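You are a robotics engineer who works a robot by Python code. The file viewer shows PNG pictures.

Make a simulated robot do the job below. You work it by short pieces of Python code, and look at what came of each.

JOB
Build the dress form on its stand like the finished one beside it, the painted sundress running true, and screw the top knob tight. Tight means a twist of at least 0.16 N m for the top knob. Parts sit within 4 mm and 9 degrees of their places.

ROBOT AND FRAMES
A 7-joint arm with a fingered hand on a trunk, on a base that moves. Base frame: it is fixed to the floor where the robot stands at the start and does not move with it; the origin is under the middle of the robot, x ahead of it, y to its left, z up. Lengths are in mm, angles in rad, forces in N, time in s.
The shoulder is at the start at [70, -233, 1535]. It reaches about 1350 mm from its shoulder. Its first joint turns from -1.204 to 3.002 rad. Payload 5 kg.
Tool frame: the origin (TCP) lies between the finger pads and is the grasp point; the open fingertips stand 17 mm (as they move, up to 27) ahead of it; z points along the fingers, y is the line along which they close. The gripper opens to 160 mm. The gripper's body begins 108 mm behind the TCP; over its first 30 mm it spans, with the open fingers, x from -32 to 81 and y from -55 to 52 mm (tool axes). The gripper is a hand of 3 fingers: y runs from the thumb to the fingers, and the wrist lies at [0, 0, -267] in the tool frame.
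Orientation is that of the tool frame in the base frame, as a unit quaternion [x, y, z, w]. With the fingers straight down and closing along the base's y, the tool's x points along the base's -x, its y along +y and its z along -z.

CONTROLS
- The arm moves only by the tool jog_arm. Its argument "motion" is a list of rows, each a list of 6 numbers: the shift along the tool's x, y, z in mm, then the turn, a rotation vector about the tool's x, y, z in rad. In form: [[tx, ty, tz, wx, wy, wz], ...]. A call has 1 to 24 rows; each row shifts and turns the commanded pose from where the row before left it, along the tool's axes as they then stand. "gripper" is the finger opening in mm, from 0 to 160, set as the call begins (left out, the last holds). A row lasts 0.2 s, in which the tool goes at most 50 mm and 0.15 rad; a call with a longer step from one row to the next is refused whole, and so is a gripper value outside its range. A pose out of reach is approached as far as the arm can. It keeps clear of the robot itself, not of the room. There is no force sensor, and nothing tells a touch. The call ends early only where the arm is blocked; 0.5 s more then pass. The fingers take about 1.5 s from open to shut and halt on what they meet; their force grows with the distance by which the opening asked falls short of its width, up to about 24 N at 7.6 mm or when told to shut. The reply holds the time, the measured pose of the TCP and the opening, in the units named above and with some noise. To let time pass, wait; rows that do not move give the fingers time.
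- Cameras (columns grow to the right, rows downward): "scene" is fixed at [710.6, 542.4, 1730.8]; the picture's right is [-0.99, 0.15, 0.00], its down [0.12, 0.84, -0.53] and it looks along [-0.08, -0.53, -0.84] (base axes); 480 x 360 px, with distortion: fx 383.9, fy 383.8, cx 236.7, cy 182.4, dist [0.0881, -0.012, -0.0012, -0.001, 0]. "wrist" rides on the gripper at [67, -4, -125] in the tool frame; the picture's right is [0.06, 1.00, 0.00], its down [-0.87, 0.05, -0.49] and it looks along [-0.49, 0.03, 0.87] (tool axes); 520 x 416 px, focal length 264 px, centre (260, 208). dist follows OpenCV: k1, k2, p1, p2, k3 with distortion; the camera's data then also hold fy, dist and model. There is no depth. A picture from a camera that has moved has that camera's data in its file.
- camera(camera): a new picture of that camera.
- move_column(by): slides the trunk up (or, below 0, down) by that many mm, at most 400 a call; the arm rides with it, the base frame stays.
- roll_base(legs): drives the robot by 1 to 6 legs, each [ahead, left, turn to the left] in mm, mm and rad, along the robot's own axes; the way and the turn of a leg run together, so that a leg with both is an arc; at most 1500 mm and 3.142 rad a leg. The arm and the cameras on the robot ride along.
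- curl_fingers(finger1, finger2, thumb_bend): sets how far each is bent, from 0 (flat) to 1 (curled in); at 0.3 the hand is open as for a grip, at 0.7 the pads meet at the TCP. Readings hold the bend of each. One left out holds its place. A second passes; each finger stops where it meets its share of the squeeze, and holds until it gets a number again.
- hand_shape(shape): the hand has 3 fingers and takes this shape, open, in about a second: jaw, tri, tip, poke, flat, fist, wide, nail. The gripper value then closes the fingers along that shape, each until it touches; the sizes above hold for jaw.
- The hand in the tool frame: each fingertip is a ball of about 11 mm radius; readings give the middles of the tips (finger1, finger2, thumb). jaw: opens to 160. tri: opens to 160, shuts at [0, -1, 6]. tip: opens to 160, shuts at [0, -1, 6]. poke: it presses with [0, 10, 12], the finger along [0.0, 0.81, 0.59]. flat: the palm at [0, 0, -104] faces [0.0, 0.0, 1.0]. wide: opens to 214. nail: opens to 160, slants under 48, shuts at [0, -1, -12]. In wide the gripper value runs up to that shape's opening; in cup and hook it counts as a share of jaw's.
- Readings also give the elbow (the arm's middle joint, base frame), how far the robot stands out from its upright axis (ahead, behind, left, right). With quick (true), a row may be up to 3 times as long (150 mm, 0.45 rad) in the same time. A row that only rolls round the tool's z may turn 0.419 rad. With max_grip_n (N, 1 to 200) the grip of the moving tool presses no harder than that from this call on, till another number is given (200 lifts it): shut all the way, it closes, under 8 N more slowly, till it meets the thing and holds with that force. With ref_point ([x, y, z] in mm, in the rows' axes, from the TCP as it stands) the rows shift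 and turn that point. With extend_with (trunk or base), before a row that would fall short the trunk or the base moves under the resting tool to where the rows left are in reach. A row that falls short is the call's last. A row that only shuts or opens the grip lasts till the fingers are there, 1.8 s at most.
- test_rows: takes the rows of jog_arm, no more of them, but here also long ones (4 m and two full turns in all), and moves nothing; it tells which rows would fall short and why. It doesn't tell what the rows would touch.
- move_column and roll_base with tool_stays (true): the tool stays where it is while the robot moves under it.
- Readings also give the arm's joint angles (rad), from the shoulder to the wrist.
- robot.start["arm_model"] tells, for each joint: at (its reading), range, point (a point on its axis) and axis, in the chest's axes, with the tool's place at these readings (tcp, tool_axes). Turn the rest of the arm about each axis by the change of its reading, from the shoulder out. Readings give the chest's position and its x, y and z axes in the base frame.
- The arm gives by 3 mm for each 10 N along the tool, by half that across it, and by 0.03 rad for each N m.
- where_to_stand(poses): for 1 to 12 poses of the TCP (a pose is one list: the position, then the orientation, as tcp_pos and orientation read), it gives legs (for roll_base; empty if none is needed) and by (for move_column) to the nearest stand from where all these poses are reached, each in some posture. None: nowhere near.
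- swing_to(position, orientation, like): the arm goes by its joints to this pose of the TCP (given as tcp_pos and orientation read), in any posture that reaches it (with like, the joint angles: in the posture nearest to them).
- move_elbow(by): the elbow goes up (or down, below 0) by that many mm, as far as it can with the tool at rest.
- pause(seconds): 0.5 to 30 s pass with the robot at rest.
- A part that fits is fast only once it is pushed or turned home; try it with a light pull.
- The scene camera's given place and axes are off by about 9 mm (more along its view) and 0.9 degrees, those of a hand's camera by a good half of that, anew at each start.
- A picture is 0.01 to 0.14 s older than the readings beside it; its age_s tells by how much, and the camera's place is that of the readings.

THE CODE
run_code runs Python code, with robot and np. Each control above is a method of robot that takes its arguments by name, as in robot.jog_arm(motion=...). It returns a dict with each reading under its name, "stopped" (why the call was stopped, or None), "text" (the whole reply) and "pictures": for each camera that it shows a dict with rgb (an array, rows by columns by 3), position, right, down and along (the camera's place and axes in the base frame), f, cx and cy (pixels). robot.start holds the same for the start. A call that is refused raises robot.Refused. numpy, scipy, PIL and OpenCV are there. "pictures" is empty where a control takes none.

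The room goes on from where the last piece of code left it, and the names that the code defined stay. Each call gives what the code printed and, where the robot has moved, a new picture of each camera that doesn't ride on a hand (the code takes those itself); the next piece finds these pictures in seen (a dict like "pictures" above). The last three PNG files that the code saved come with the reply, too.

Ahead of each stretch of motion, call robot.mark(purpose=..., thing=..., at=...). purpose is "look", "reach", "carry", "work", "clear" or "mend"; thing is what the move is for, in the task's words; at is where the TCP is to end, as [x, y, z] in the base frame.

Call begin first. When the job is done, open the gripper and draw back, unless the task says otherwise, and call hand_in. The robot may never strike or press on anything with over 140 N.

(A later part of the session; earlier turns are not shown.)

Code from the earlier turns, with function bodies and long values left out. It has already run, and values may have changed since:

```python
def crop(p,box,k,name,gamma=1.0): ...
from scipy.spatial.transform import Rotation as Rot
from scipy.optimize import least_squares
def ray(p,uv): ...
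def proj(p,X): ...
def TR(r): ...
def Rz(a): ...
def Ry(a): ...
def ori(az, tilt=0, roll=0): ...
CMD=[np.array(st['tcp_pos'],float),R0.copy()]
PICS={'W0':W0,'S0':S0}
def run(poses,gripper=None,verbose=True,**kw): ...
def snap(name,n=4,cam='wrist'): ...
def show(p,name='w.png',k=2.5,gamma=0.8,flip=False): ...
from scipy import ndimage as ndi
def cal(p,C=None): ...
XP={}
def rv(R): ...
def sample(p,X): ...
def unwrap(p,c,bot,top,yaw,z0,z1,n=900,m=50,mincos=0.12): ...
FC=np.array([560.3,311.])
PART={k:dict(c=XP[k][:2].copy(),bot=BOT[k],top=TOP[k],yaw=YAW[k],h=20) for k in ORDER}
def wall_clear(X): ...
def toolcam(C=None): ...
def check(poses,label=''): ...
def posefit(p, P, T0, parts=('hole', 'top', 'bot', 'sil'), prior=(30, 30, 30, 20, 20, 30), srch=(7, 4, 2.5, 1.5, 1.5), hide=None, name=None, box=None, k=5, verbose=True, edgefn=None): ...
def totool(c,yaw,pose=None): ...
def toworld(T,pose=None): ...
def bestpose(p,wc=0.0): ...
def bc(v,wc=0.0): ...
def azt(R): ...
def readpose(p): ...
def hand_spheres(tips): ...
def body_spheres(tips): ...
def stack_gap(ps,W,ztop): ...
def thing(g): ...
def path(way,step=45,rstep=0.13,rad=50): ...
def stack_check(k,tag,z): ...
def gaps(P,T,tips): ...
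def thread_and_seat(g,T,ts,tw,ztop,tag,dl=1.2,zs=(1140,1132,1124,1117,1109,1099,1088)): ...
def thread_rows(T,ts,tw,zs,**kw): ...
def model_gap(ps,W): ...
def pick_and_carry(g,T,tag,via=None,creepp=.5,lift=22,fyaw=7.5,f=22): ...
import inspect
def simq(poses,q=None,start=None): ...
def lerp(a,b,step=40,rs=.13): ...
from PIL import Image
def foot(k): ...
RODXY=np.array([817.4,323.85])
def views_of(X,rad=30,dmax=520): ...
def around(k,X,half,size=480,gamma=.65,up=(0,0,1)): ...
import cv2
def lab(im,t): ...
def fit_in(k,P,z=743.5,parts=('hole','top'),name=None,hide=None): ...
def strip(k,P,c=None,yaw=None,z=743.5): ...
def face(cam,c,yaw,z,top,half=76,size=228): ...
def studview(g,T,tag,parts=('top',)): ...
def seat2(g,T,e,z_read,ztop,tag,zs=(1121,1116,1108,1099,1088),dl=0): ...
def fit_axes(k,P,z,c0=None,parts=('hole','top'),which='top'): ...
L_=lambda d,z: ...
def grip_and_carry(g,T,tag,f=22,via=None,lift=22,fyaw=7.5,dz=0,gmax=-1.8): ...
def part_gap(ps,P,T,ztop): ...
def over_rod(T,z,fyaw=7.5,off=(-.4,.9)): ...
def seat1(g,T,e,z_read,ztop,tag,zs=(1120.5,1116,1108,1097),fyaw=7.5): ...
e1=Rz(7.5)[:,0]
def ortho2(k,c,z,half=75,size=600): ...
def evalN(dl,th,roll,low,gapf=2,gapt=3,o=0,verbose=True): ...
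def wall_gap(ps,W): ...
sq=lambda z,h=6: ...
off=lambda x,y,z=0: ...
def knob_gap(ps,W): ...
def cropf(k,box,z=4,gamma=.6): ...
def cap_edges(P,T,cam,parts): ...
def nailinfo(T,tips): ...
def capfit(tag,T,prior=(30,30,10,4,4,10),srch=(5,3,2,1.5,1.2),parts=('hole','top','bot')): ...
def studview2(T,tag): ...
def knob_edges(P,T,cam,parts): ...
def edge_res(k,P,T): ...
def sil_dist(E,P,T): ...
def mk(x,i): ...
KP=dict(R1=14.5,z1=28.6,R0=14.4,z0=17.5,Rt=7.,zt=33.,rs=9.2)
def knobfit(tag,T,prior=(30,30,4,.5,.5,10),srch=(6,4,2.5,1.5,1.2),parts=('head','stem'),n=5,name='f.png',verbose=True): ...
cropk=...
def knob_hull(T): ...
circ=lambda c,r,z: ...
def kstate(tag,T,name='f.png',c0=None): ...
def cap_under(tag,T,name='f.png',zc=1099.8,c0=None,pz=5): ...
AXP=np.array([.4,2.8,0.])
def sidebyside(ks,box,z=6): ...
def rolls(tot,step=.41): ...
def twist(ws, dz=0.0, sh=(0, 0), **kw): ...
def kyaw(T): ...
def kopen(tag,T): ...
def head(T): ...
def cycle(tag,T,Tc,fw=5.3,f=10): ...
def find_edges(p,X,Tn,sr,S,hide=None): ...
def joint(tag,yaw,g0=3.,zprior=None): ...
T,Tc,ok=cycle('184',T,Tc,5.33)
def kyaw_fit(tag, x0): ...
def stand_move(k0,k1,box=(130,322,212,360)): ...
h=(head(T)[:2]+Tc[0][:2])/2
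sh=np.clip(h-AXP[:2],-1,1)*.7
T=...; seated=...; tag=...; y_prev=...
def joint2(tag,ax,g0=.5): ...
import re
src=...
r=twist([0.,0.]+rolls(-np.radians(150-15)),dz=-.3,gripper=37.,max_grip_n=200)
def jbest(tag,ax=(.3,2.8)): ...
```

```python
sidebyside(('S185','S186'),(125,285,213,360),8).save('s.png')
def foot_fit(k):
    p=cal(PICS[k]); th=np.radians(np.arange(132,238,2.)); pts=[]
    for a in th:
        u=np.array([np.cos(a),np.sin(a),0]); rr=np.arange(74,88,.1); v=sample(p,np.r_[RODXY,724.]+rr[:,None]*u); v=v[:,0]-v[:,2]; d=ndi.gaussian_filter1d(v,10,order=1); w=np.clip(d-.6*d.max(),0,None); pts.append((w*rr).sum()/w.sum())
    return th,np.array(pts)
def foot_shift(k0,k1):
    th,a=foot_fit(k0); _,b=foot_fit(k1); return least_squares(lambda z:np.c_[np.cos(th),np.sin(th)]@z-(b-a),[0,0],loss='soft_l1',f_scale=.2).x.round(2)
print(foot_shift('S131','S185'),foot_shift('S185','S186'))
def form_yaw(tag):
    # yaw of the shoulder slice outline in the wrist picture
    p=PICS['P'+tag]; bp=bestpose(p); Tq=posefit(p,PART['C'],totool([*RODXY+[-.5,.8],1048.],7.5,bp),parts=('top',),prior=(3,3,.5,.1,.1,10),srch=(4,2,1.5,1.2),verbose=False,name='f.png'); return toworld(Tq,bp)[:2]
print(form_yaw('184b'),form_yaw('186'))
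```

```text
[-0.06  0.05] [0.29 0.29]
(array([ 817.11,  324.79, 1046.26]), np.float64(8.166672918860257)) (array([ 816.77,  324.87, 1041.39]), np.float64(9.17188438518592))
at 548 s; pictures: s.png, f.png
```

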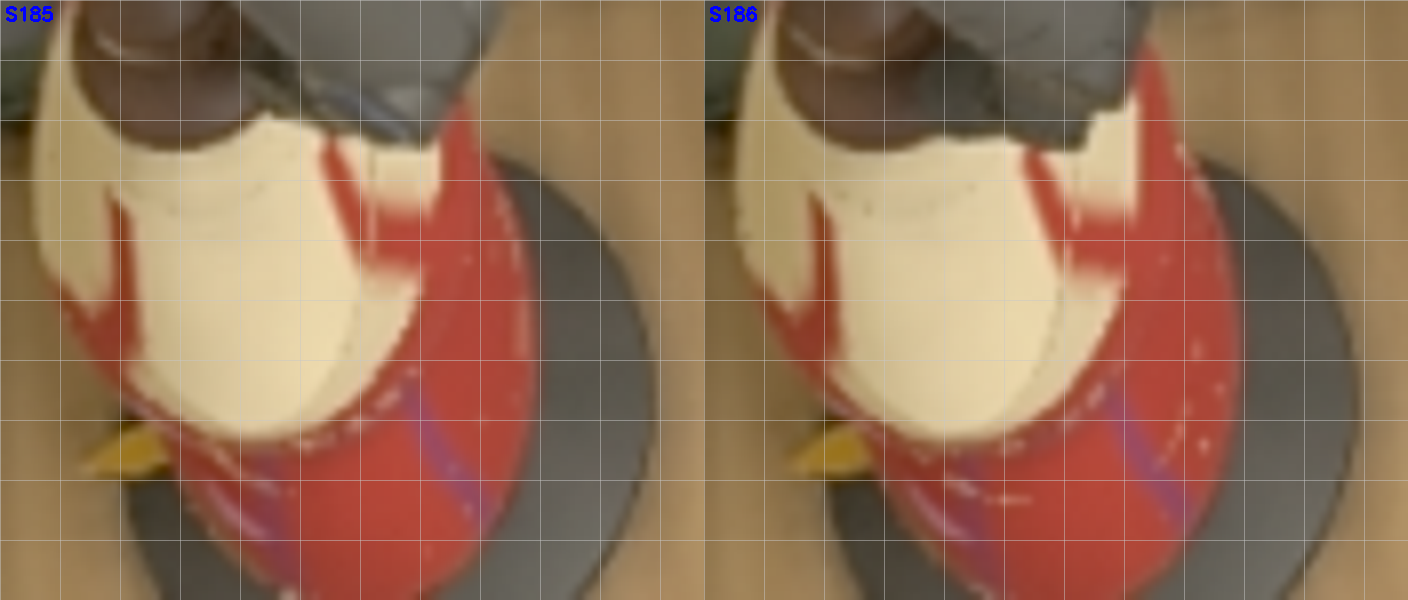

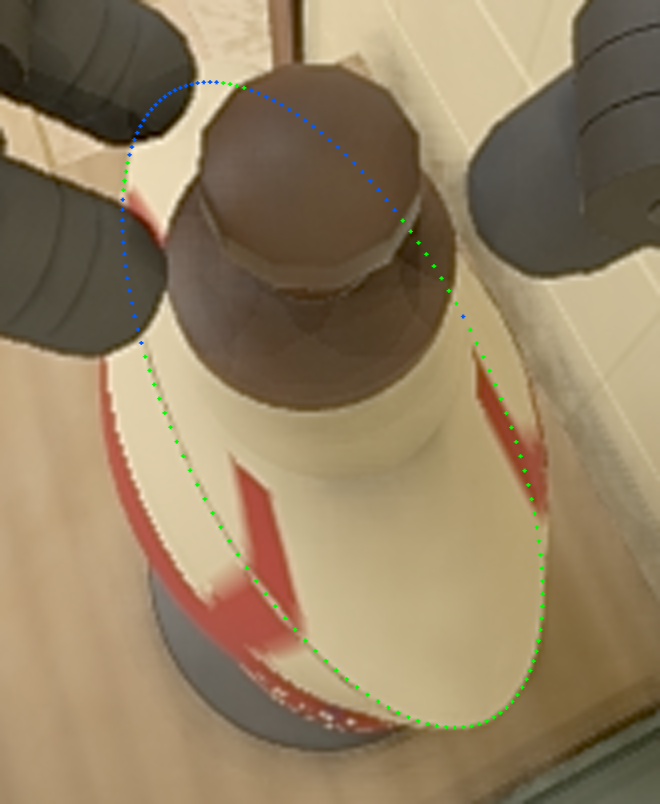

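```python
robot.mark(purpose='work',thing='top knob',at=[float(v) for v in CMD[0]])
t=CMD[0]+CMD[1]@np.array([-2.0,-.8,1.2]); r=run([(t,CMD[1])]*6,gripper=0,max_grip_n=200); print(r['fingertips'])
snap('P187',6); x0,wy0=jbest('187')
r=twist([.1,.11]); snap('P188',6); snap('S188',4,'scene'); x1,wy1=jbest('188',x0[:2]); print(r['fingertips'],'stand',stand_move('S186','S188'),foot_shift('S186','S188'))
```

```text
t 549.1 tcp [ 821.3  325.  1128.4] err [ 1.07 -0.22 -1.84] rot [-0.29  0.22  0.01] w 21.6 q [1.904, 0.705, -2.175, 1.796, -1.152, 0.161, 0.234] elbow [682.8, -41.5, 1660.8] None
[[15.8, 21.2, 6.3], [-15.5, 18.8, 5.9], [0.6, -20.4, 3.5]]
187 axis [0.7 3. ] zcap 27.9 gap 0.29 yaw in hand -78.5 world yaw mod30 27.3 fit 0.30 cap world [ 818.2  325.3 1100.4] hand az 68.8
t 550.0 tcp [ 820.3  323.5 1128.3] err [ 0.27 -1.16 -1.94] rot [-0.22  0.4   0.46] w 21.0 q [1.887, 0.716, -2.143, 1.792, -1.175, 0.154, 0.426] allow [2.618, -3.491] None
188 axis [0.45 2.75] zcap 27.9 gap 0.23 yaw in hand -85.7 world yaw mod30 22.7 fit 0.25 cap world [ 817.4  325.  1100.4] hand az 57.1
[[14.7, 19.9, 6.4], [-14.9, 18.1, 7.1], [0.6, -20.4, 3.5]] stand (array([-0.02,  0.  ]), 0.75) [ 0.03 -0.  ]
at 550 s; pictures: scene, a.png
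```

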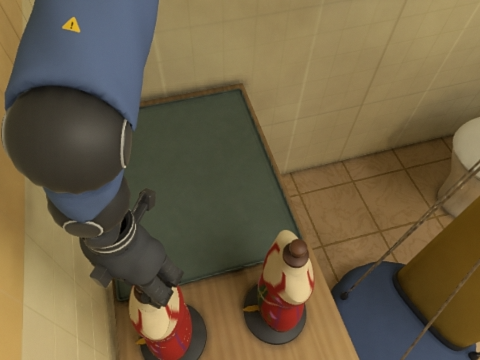

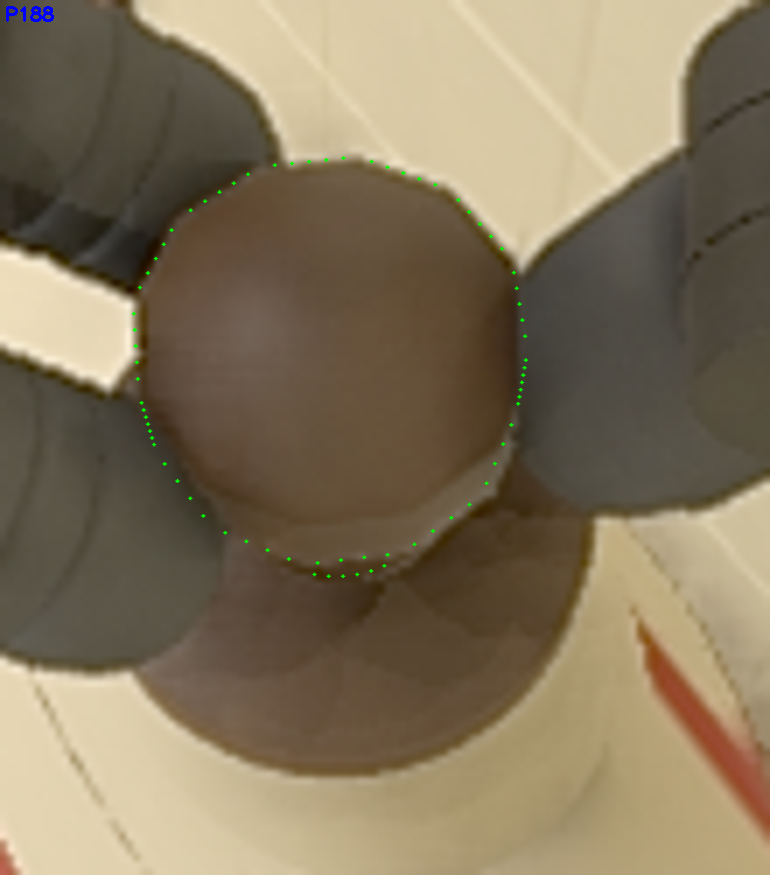

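```python
r=twist([.1,.11]); p=snap('P189',3); snap('S189',4,'scene'); x2,wy2=jbest('189',x1[:2]); print(r['fingertips'],'stand',stand_move('S186','S189'),foot_shift('S186','S189'))
for k in('179','181','183a','184a','185a','185b','185c','185d','187','188','189'):
    q=PICS['P'+k]; Rr=TR(q['read'])[1]; Rf=readpose(q)[1]; print(k,'lag by pose %.2f by joints %.2f'%(np.degrees(rv(Rr@q['cmd'][1].T))[2],np.degrees(rv(Rf@q['cmd'][1].T))[2]))
```

```text
t 550.9 tcp [ 819.4  323.1 1128.7] err [-0.33 -1.05 -1.54] rot [-0.34  0.23  0.44] w 20.5 q [1.883, 0.721, -2.133, 1.796, -1.185, 0.148, 0.639] allow [2.443, -3.665] None
189 axis [-0.32  3.02] zcap 28.5 gap 0.63 yaw in hand -90.4 world yaw mod30 15.4 fit 0.28 cap world [ 817.6  325.  1100.5] hand az 45.0
[[15.6, 19.4, 5.9], [-14.8, 19.3, 6.1], [0.6, -20.4, 3.5]] stand (array([ 0.02, -0.02]), 0.74) [ 0.01 -0.01]
179 lag by pose -0.58 by joints -0.51
181 lag by pose -0.55 by joints -0.62
183a lag by pose -0.28 by joints -0.14
184a lag by pose -0.36 by joints -0.39
185a lag by pose -0.53 by joints -0.51
185b lag by pose -0.24 by joints -0.26
185c lag by pose -0.37 by joints -0.19
185d lag by pose -0.13 by joints -0.14
187 lag by pose 0.01 by joints -0.01
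188 lag by pose 0.46 by joints 0.55
189 lag by pose 0.44 by joints 0.31
at 551 s; pictures: scene, a.png
```

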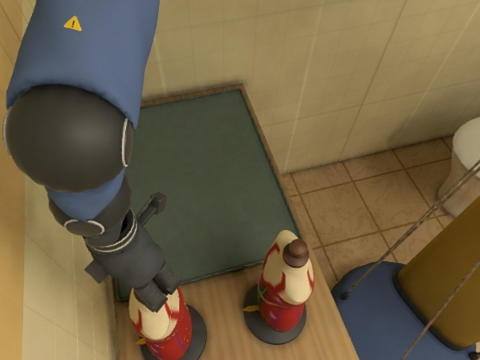

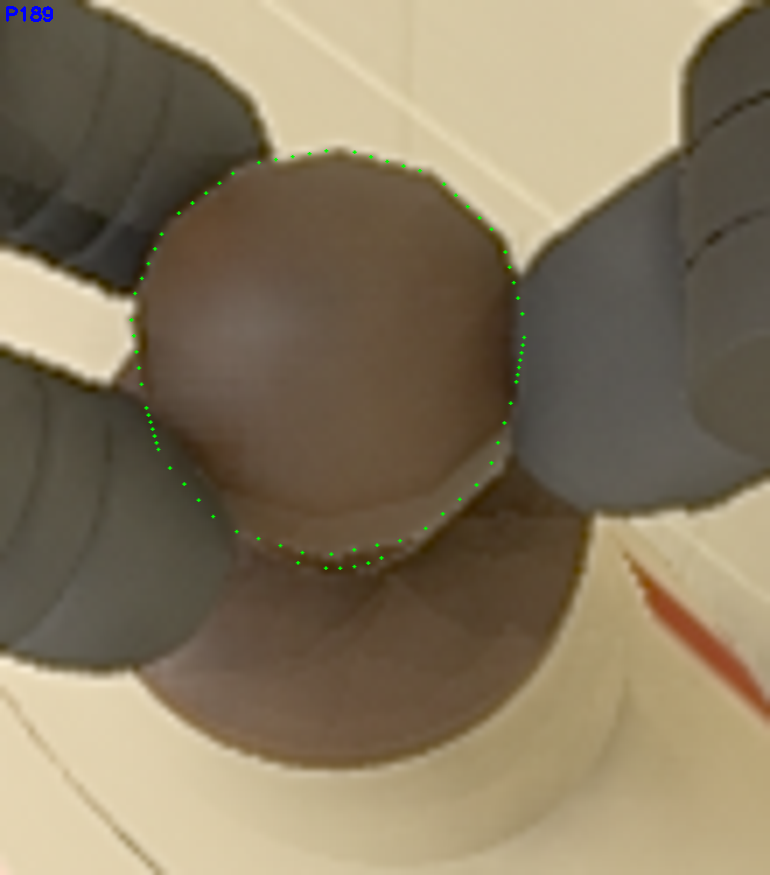

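```python
def lag(k):
    q=PICS['P'+k]; return round(np.degrees(rv(TR(q['read'])[1]@q['cmd'][1].T))[2],2),round(np.degrees(rv(readpose(q)[1]@q['cmd'][1].T))[2],2)
r=twist([.1,.11]); p=snap('P190',3); snap('S190',4,'scene'); x3,wy3=jbest('190',x2[:2]); print(r['fingertips'],'lag',lag('190'),'stand',stand_move('S186','S190'),foot_shift('S186','S190'))
```

```text
t 551.8 tcp [ 817.2  323.4 1129.2] err [-2.12 -0.32 -1.04] rot [-0.38  0.49  0.65] w 20.4 q [1.864, 0.728, -2.103, 1.792, -1.208, 0.141, 0.838] allow [2.094, -3.84] None
190 axis [-0.71  2.51] zcap 28.9 gap 0.85 yaw in hand -73.4 world yaw mod30 16.4 fit 0.32 cap world [ 817.3  325.  1100.4] hand az 33.1
[[15.2, 18.2, 5.7], [-14.8, 19.3, 6.1], [0.6, -20.4, 3.5]] lag (np.float64(0.65), np.float64(0.56)) stand (array([-0.03, -0.01]), 0.76) [ 0.01 -0.01]
at 552 s; pictures: scene, a.png
```

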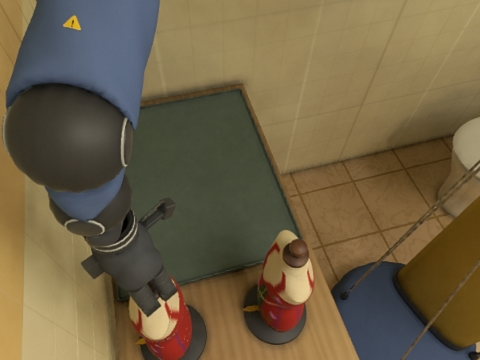

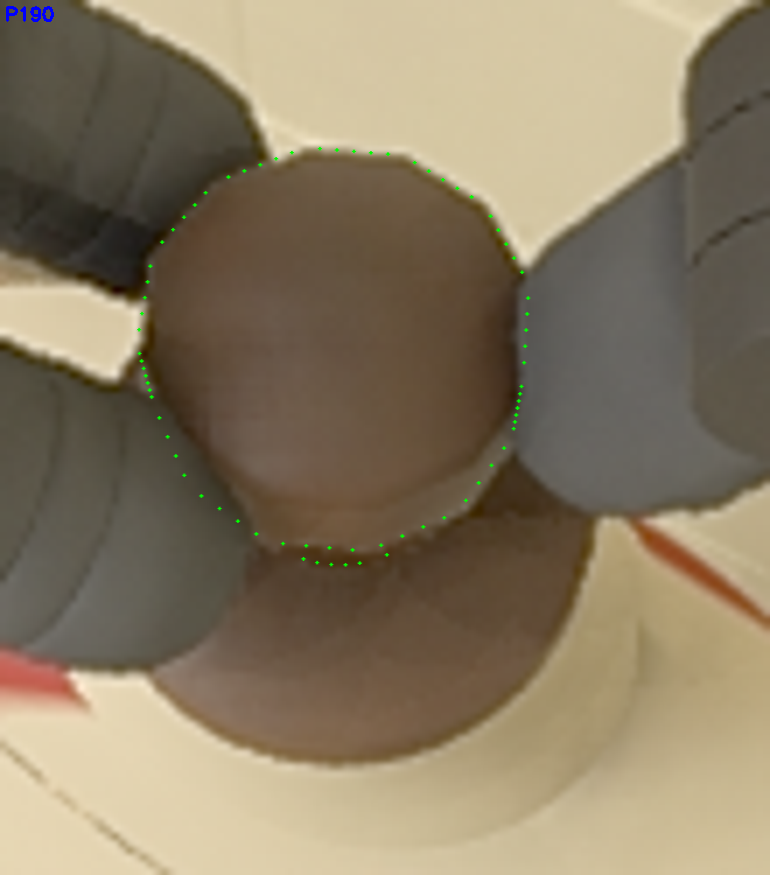

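```python
pa=snap('P191a',6)
robot.mark(purpose='clear',thing='top knob',at=[float(v) for v in CMD[0]+[0,0,70]])
r=run([(CMD[0].copy(),CMD[1])]*2,gripper=56); pb=snap('P191b',6); print('lag loaded',lag('190'),lag('191a'),'released',lag('191b'))
x4,wy4=jbest('191b',(0,2.5))
# turn of the hand camera between the two pictures, from the far scene only
def cam_turn(p0,p1):
    g0=cv2.cvtColor(np.clip(p0['rgb'],0,255).astype(np.uint8),cv2.COLOR_RGB2GRAY); g1=cv2.cvtColor(np.clip(p1['rgb'],0,255).astype(np.uint8),cv2.COLOR_RGB2GRAY)
    cam=toolcam(); m=np.zeros(g0.shape,np.uint8); m[:125]=255; m[215:,150:365]=255; m[:,:4]=0
    m[60:230,190:340]=0
    pts=cv2.goodFeaturesToTrack(g0,200,.01,6,mask=m); q,st,er=cv2.calcOpticalFlowPyrLK(g0,g1,pts,None,winSize=(17,17),maxLevel=2); ok=(st[:,0]==1)&(er[:,0]<6); a=pts[ok,0]; b=q[ok,0]
    ra=ray(cam,a); rb=ray(cam,b); ra/=np.linalg.norm(ra,axis=1,keepdims=True); rb/=np.linalg.norm(rb,axis=1,keepdims=True)
    bp=bestpose(p0); W=ra@bp[1].T; o=bp[0]+bp[1]@cam['position']; dep=np.minimum(np.where(W[:,2]<0,(720-o[2])/W[:,2],1e4),np.where(W@e1>0,(wall_clear(o)[1][0]-9.5)/(W@e1),1e4)); X=cam['position']+ra*dep[:,None]
    def f(z): return (proj(cam,(X-z[:3])@Rot.from_rotvec(np.radians(z[3:])).as_matrix())-b).ravel()
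    s=least_squares(lambda z:np.r_[f(z)/.15,z[:3]/1.5],np.zeros(6),loss='soft_l1'); sd=np.sqrt(np.diag(np.linalg.inv(s.jac.T@s.jac)))
    im=np.ascontiguousarray(np.clip(p1['rgb'],0,255).astype(np.uint8)); [cv2.circle(im,tuple(np.round(u).astype(int)),2,(0,255,0),-1) for u in b]; Image.fromarray(im[::-1,::-1]).resize((1040,832)).save('w.png')
    return s.x.round(3),sd.round(3),len(a),np.median(np.abs(f(s.x))).round(2)
print(cam_turn(PICS['P190'],pb)); print(cam_turn(pa,pb))
```

```text
t 553.3 tcp [ 819.7  325.  1128.5] err [ 0.38  1.28 -1.74] rot [-0.24  0.41 -0.07] w 57.0 q [1.864, 0.728, -2.101, 1.792, -1.208, 0.141, 0.85] elbow [682.5, -49.5, 1638.8] None
lag loaded (np.float64(0.65), np.float64(0.56)) (np.float64(0.65), np.float64(0.56)) released (np.float64(-0.07), np.float64(-0.07))
191b axis [1.11 1.75] zcap 29.1 gap 0.54 yaw in hand -74.8 world yaw mod30 17.4 fit 0.36 cap world [ 817.3  325.3 1099.8] hand az 32.7
(array([-11.99, -15.09,  10.2 ,  -1.8 ,   1.17,   0.32]), array([1.2 , 0.81, 0.55, 0.09, 0.17, 0.02]), 39, np.float64(0.83))
(array([-13.11,  -7.29,   5.24,  -0.92,   1.43,   0.44]), array([2.91, 0.61, 0.4 , 0.06, 0.41, 0.01]), 38, np.float64(0.45))
at 553 s; pictures: scene, a.png, w.png
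```

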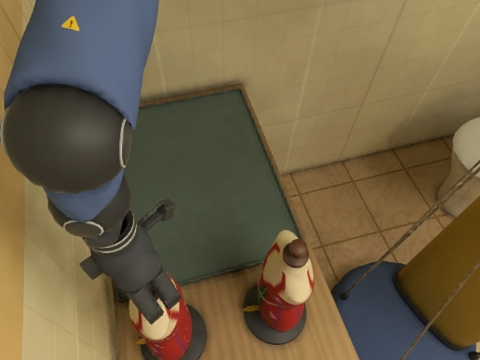

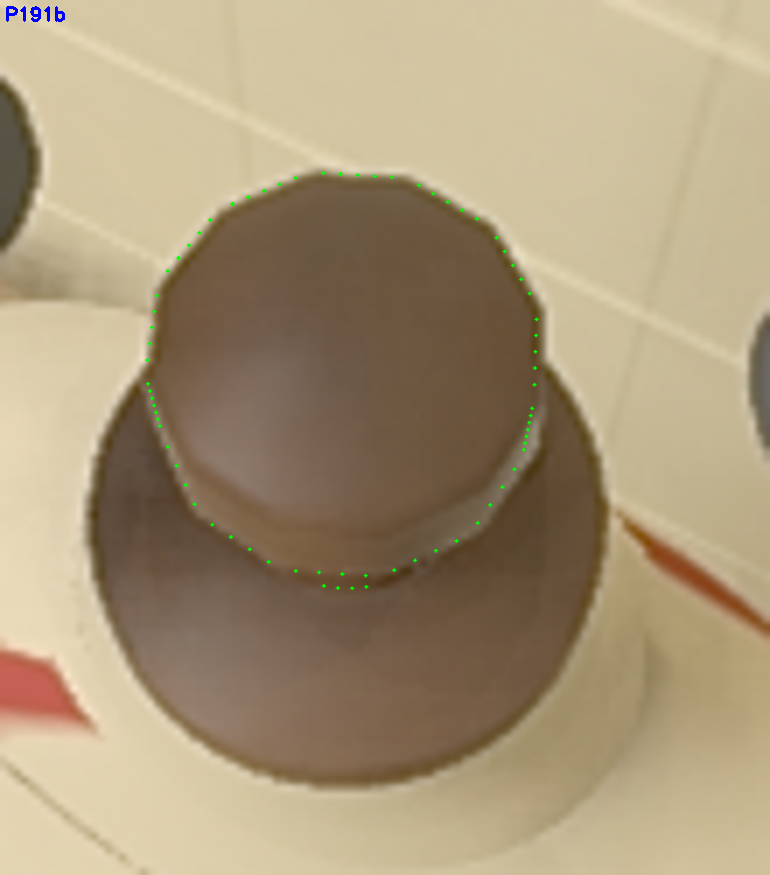

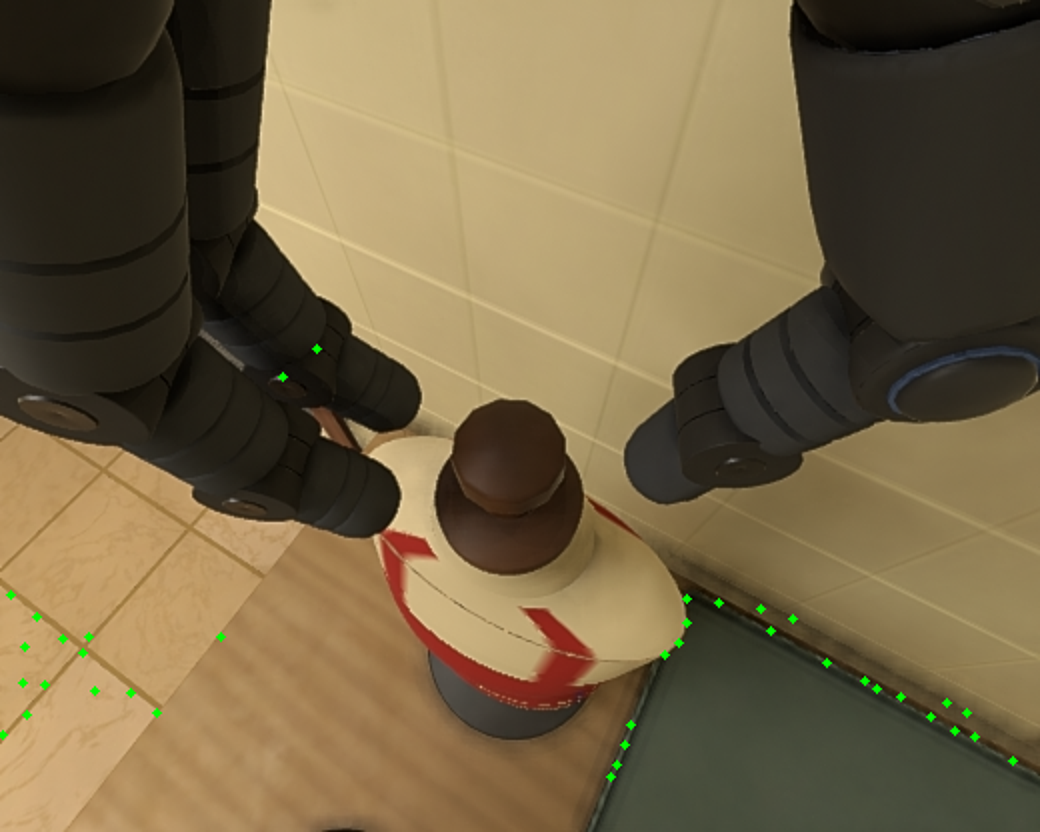

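```python
SEQ14=['F','A','L','H','J','I','K','E','B','D','G','C','M','N']
ZT={k:810+(i+1)*(1088-810)/14 for i,k in enumerate(SEQ14)}
def hand_mask(p):
    cam=toolcam(); S=body_spheres(p['read']['fingertips']); m=np.zeros((416,520),np.uint8)
    for x,y,z,r in S:
        if z<-108: continue
        X=np.array([x,y,z]); d=(X-cam['position'])@cam['along']
        if d<15: continue
        uv=proj(cam,X[None])[0]; V=X-cam['position']; cv2.circle(m,tuple(np.clip(uv,-2000,2000).astype(int)),int((r+3)*264/d*np.linalg.norm(V)/d),1,-1)
    return m
def unwrap_stack(views,c,yaw,built=None,n=1080,m=44,z0=0):
    rows=[]; cams={k:(bc(k) if k.startswith('P') else cal(PICS[k])) for k in views}; masks={k:hand_mask(PICS[k]) for k in views if k.startswith('P')}
    zz=np.r_[810,[ZT[k] for k in SEQ14]]+z0; A_=np.r_[PART['F']['bot'][0],[PART[k]['top'][0] for k in SEQ14]]; B_=np.r_[PART['F']['bot'][1],[PART[k]['top'][1] for k in SEQ14]]
    for k in SEQ14[::-1]:
        P=PART[k]; th=np.radians(np.linspace(-180,180,n))[None,:]; s=np.linspace(1,0,m)[:,None]; a=P['bot'][0]+(P['top'][0]-P['bot'][0])*s; b=P['bot'][1]+(P['top'][1]-P['bot'][1])*s
        X=np.stack([b*np.cos(th),a*np.sin(th),ZT[k]+z0-19.86*(1-s)+0*th],-1)@Rz(yaw).T+[c[0],c[1],0]; Nn=np.cross(np.gradient(X,axis=1),-np.gradient(X,axis=0)); Nn/=np.linalg.norm(Nn,axis=-1,keepdims=True)
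        bestw=np.zeros((m,n)); out=np.zeros((m,n,3))
        for v,cam in cams.items():
            if built is not None and SEQ14.index(k)>built(v): continue
            V=cam['position']-X; d=np.linalg.norm(V,axis=-1); cs=(Nn*V).sum(-1)/d; uv=proj(cam,X.reshape(-1,3)).reshape(m,n,2); H_,W_=cam['rgb'].shape[:2]
            ok=(cs>.12)&(uv[...,0]>1)&(uv[...,0]<W_-2)&(uv[...,1]>1)&(uv[...,1]<H_-2)&((-V@cam['along'])>20)
            if v in masks: ok&=ndi.map_coordinates(masks[v],[uv[...,1],uv[...,0]],order=0,cval=1)==0
            ztop=zz[-1] if built is None else zz[built(v)+1]
            for tt in(8,16,28,44,64,90,120,160):
                Y=X+V/d[...,None]*tt; L=(Y[...,:2]-c)@Rz(yaw)[:2,:2]; ok&=~(((L[...,0]/np.interp(Y[...,2],zz,B_))**2+(L[...,1]/np.interp(Y[...,2],zz,A_))**2<.98)&(Y[...,2]<ztop)&(Y[...,2]>zz[0]))
            w=np.where(ok,cs*cam['f']/d,0); up=w>bestw
            if up.any(): C=np.stack([ndi.map_coordinates(np.asarray(cam['rgb'],float)[...,i],[uv[...,1],uv[...,0]],order=1) for i in range(3)],-1); out[up]=C[up]; bestw[up]=w[up]
        rows.append(out)
    return ((np.clip(np.vstack(rows),0,255)/255)**.7*255).astype(np.uint8)
mine=['P126','P131','P136','P143','P149','P150','P155','P160','P168','P169','P170','P180','P182','P191b']
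nb={'P126':8,'P131':9,'P136':10,'P143':11,'P149':12,'P150':12,'P155':12}
mod=['P4','P61','P71','P82','P126','P144','P145a','P149','P160','P172','P179','P180','P182','P183a','P184b','S131']
im1=unwrap_stack(mine,RODXY+[-.3,.8],7.5,lambda v:nb.get(v,13)); im2=unwrap_stack(mod,np.array([560.3,311.]),7.5)
Image.fromarray(np.vstack([lab(im1,'mine'),np.full((6,1080,3),255,np.uint8),lab(im2,'model')])).save('a.png')
```

```text
at 553 s; pictures: a.png
```

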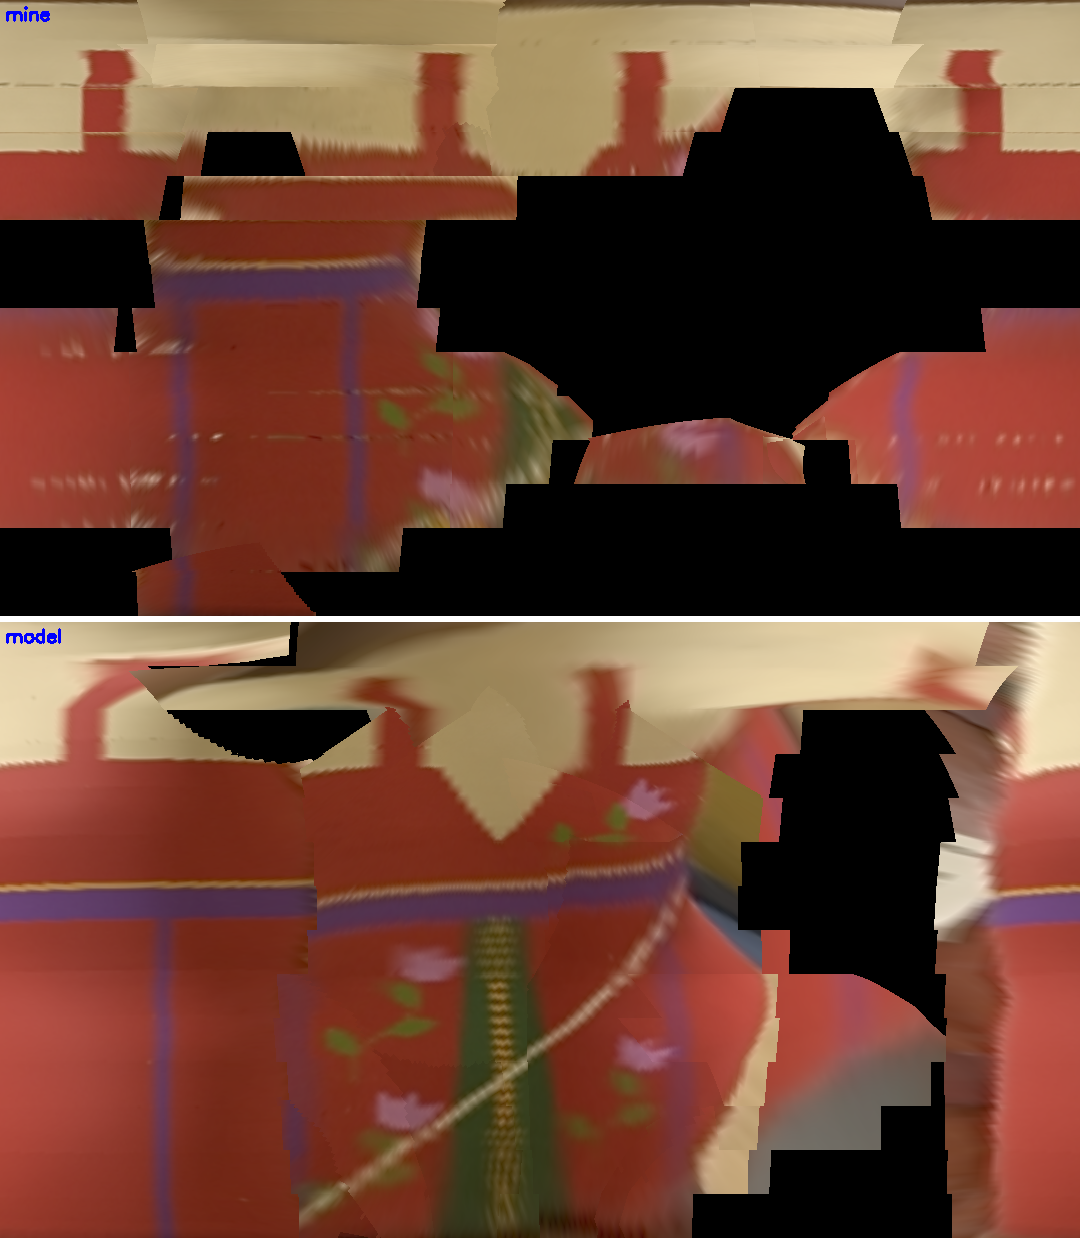

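```python
a=CMD[0].copy(); R=CMD[1]; u=R[:,0]*[1,1,0]; Rf=ori(72,28); tf=np.array([770,110,1085.])
ps=path([(a+u*6+[0,0,24],R,12),(a+u*50+[0,0,50],R,40),(tf,Rf)],rstep=.13)
def kgap(ps,W):
    S=body_spheres([(15,W/2+11,6),(-15,W/2+11,6),(0,-W/2-12,5)]); return [round((np.hypot(np.clip(np.hypot(*((S[:,:3]@R.T+t)[:,:2]-RODXY).T)-15,0,None),np.clip((S[:,:3]@R.T+t)[:,2]-1134,0,None))-S[:,3]).min()) for t,R in ps]
sg=[stack_gap([q],90,1060)[0] for q in ps]; print(kgap(ps,90),kgap(ps,57),sg,model_gap(ps,90),min(wall_gap(ps,90)))
if min(kgap(ps,57))>5 and min(sg)>20 and model_gap(ps,90)>40 and check(ps):
    robot.mark(purpose='clear',thing='top knob',at=[float(v) for v in tf])
    r=run(ps,gripper=90); p=snap('P192',8); s=snap('S192',8,'scene'); show(p,'w.png',2.5,.7,flip=True); crop(cal(s),(110,215,340,360),5,'s.png',.8)
```

```text
[31, 42, 43, 47, 60, 82, 108, 135, 164, 178] [15, 31, 36, 42, 58, 81, 107, 134, 162, 176] [72, 94, 92, 86, 78, 77, 83, 98, 119, 132] 132 76
 n 10 err 0.0 arm clear [ 95. 279. 263.] hand-model 122 swing 108..120 marg [1.02 1.12 0.36 0.42 0.21 1.85 2.11] qend [ 1.88  1.45 -2.2   2.05 -0.8   0.04 -0.32]
    every row is in reach
t 555.8 tcp [ 769.5  108.9 1085.1] err [-0.5 -1.1  0.1] rot [-0.24  0.07  0.06] w 89.0 q [1.787, 1.445, -2.112, 2.044, -0.806, 0.019, -0.321] elbow [460.5, -361.4, 1541.7] None
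at 556 s; pictures: scene, w.png, s.png
```

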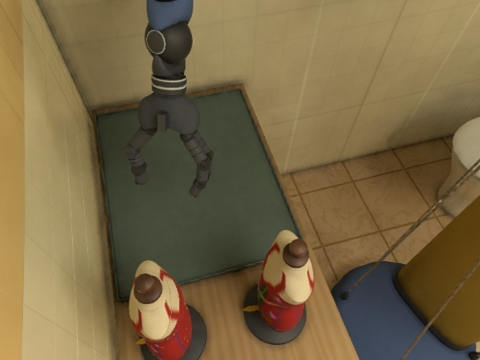

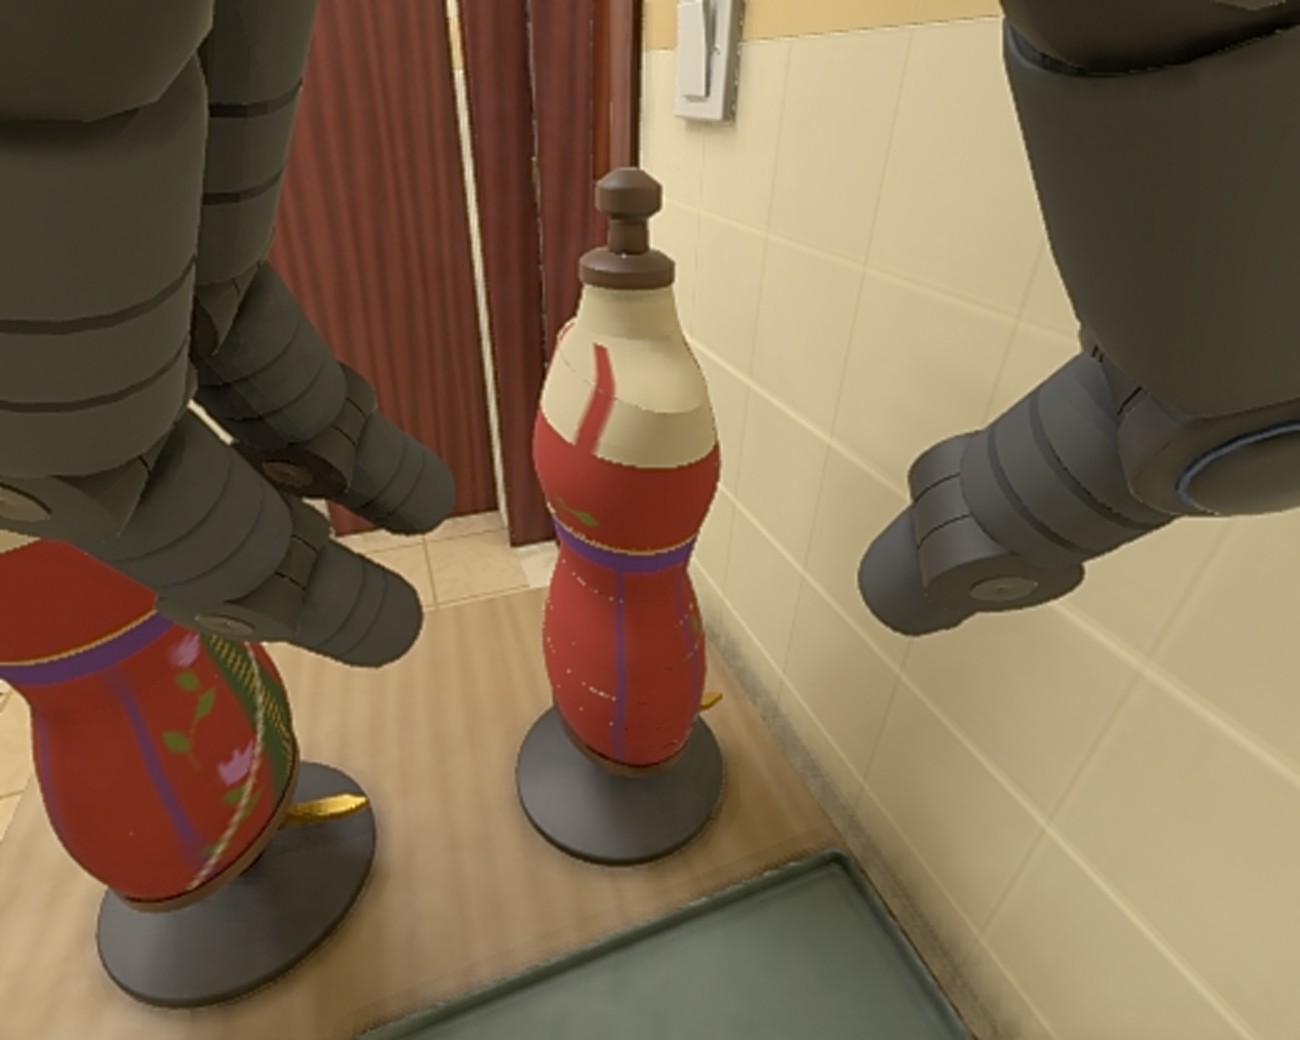

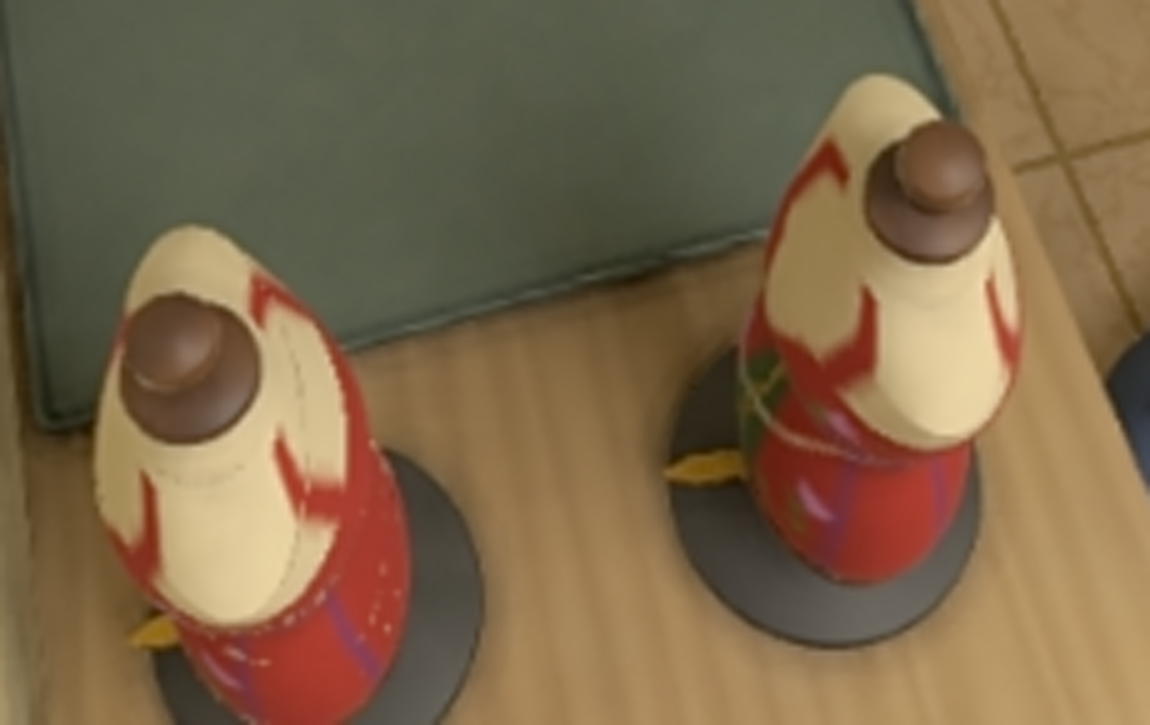

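```python
im1=unwrap_stack(mine+['P192'],RODXY+[-.3,.8],7.5,lambda v:nb.get(v,13))
for i,k in enumerate(SEQ14[::-1]): cv2.putText(im1,k,(1060,i*44+28),cv2.FONT_HERSHEY_SIMPLEX,.6,(255,255,0),2); im1[i*44,::6]=255
Image.fromarray(im1).save('a.png')
Image.fromarray(np.hstack([lab(around('P192',np.r_[RODXY,985.],85,700),'mine'),lab(around('P4',np.r_[FC,985.],85,700),'model back')])).save('b.png')
Image.fromarray(np.hstack([lab(around('P179',np.r_[FC,985.],95,600),'model P179'),lab(around('P182',np.r_[FC,985.],95,600),'model P182')])).save('c.png')
```

```text
at 556 s; pictures: a.png, b.png, c.png
```

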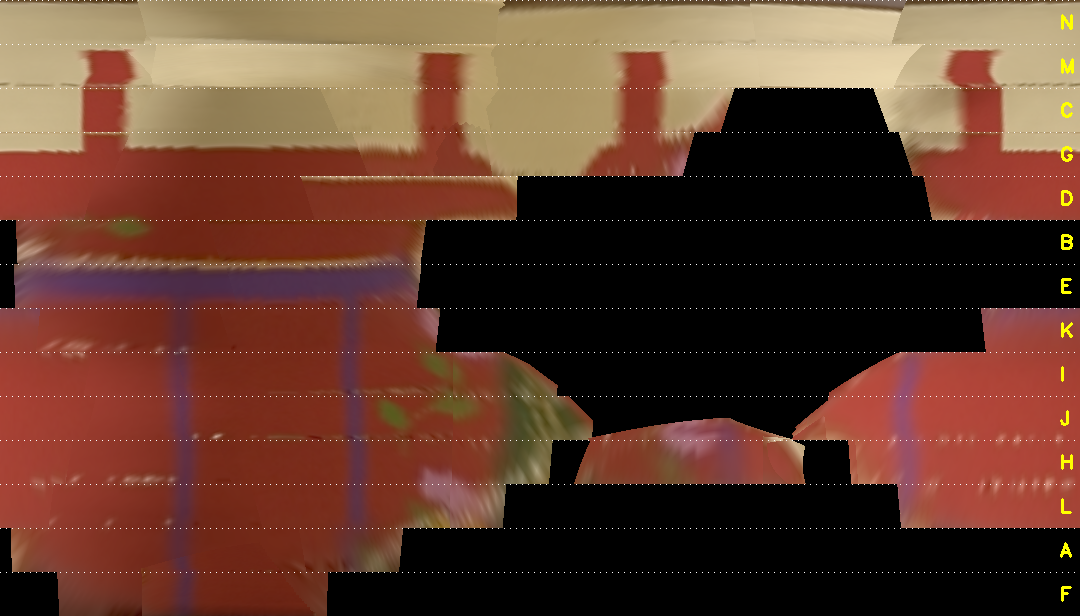

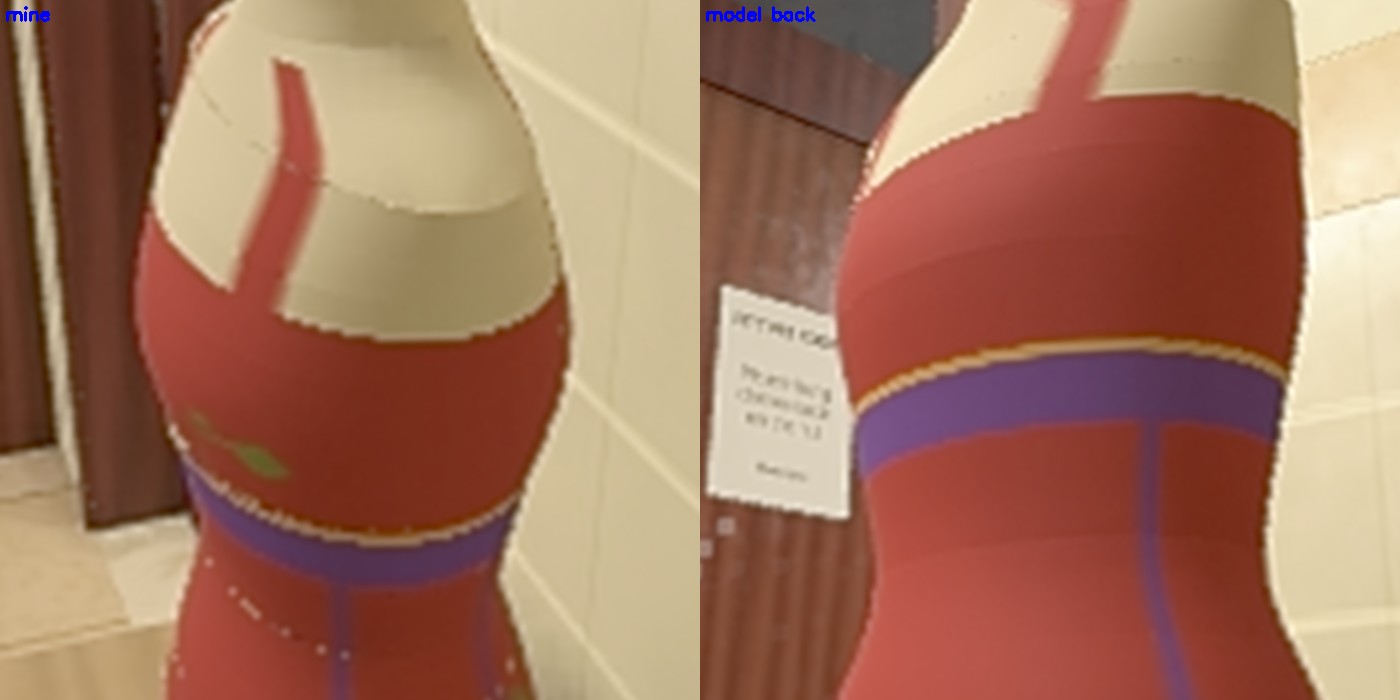

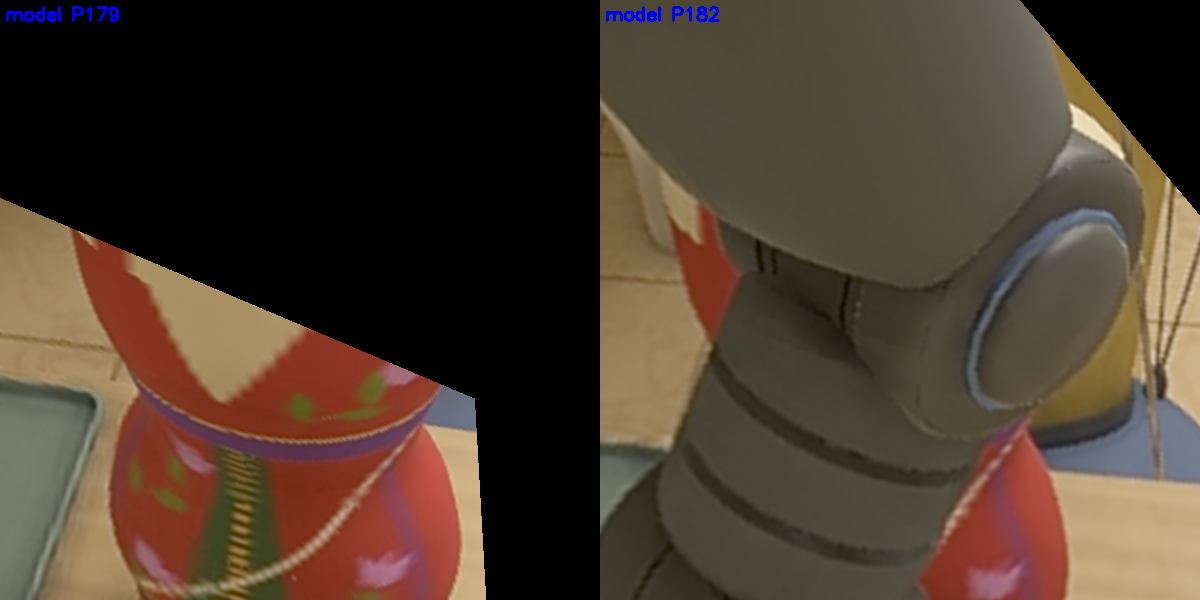

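```python
print({k:(np.round(PART[k]['bot'],1).tolist(),np.round(PART[k]['top'],1).tolist()) for k in SEQ14})
# my stack while it grew, from every picture taken with the hand off the slices
grow={'P95':1,'P101':2,'P102':2,'P109':4,'P114':5,'P118':6,'P122':7}
for k in list(grow):
    if k not in PICS: grow.pop(k)
sc={'S124c':7,'S127':8,'S131':9,'S192':13}
nb2=dict(nb,**{'P122':7,'P118':6,'P114':5,'P109':4},**sc)
im1=unwrap_stack(['P109','P114','P118','P122','P126','P131','P150','P169','P170','P155','P156c','P192','S127','S131'],RODXY+[-.3,-.5],7.5,lambda v:nb2.get(v,13))
for i,k in enumerate(SEQ14[::-1]): cv2.putText(im1,k,(1060,i*44+28),cv2.FONT_HERSHEY_SIMPLEX,.6,(255,255,0),2); im1[i*44,::6]=255
Image.fromarray(im1).save('a.png')
# E, D and B as they lay on the tray
rows=[]
for k,c in(('E',XP['E']),('B',XP['B']),('D',XP['D'])):
    vs=[v.split()[0] for v in views_of(np.r_[c[:2],735.],30,520)]; lim={'E':119,'B':123,'D':127}[k]; vs=[v for v in vs if int(re.sub(r'\D','',v))<=lim]
    best=np.zeros((60,1080)); out=np.zeros((60,1080,3))
    for v in vs+['S0']:
        cam=bc(v) if v[0]=='P' else cal(PICS[v]); C,w=unwrap(cam,PART[k]['c'],PART[k]['bot'],PART[k]['top'],PART[k]['yaw'],723.5,743.5,n=1080,m=60,mincos=.1)
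        red=(C[...,0]>1.5*C[...,1]).mean(0)+(C[...,2]>1.1*C[...,1]).mean(0); wc=w.mean(0)*(ndi.uniform_filter1d(red,61)>.45); up=wc>best[0]; out[:,up]=C[:,up]; best[:,up]=wc[up]
    rows.append(lab(((np.clip(out,0,255)/255)**.6*255).astype(np.uint8),k+' on tray'))
Image.fromarray(np.vstack(rows[::-1])).save('b.png')
```

```text
{'F': ([65, 46], [71.4, 50.7]), 'A': ([71.4, 50.7], [73.1, 52.3]), 'L': ([73.1, 52.3], [70.9, 50.2]), 'H': ([70.9, 50.2], [66.4, 46.4]), 'J': ([66.4, 46.4], [57.8, 40.9]), 'I': ([57.8, 40.9], [51.5, 37.2]), 'K': ([51.5, 37.2], [53.6, 40.0]), 'E': ([53.6, 40.0], [58.3, 44.7]), 'B': ([58.3, 44.7], [62.3, 49.9]), 'D': ([62.3, 49.9], [64.9, 47.3]), 'G': ([64.9, 47.3], [68.5, 40.3]), 'C': ([68.3, 40.8], [70.3, 31.2]), 'M': ([70.3, 31.2], [30.2, 25.2]), 'N': ([30.2, 25.2], [21.1, 21.2])}
at 556 s; pictures: a.png, b.png
```

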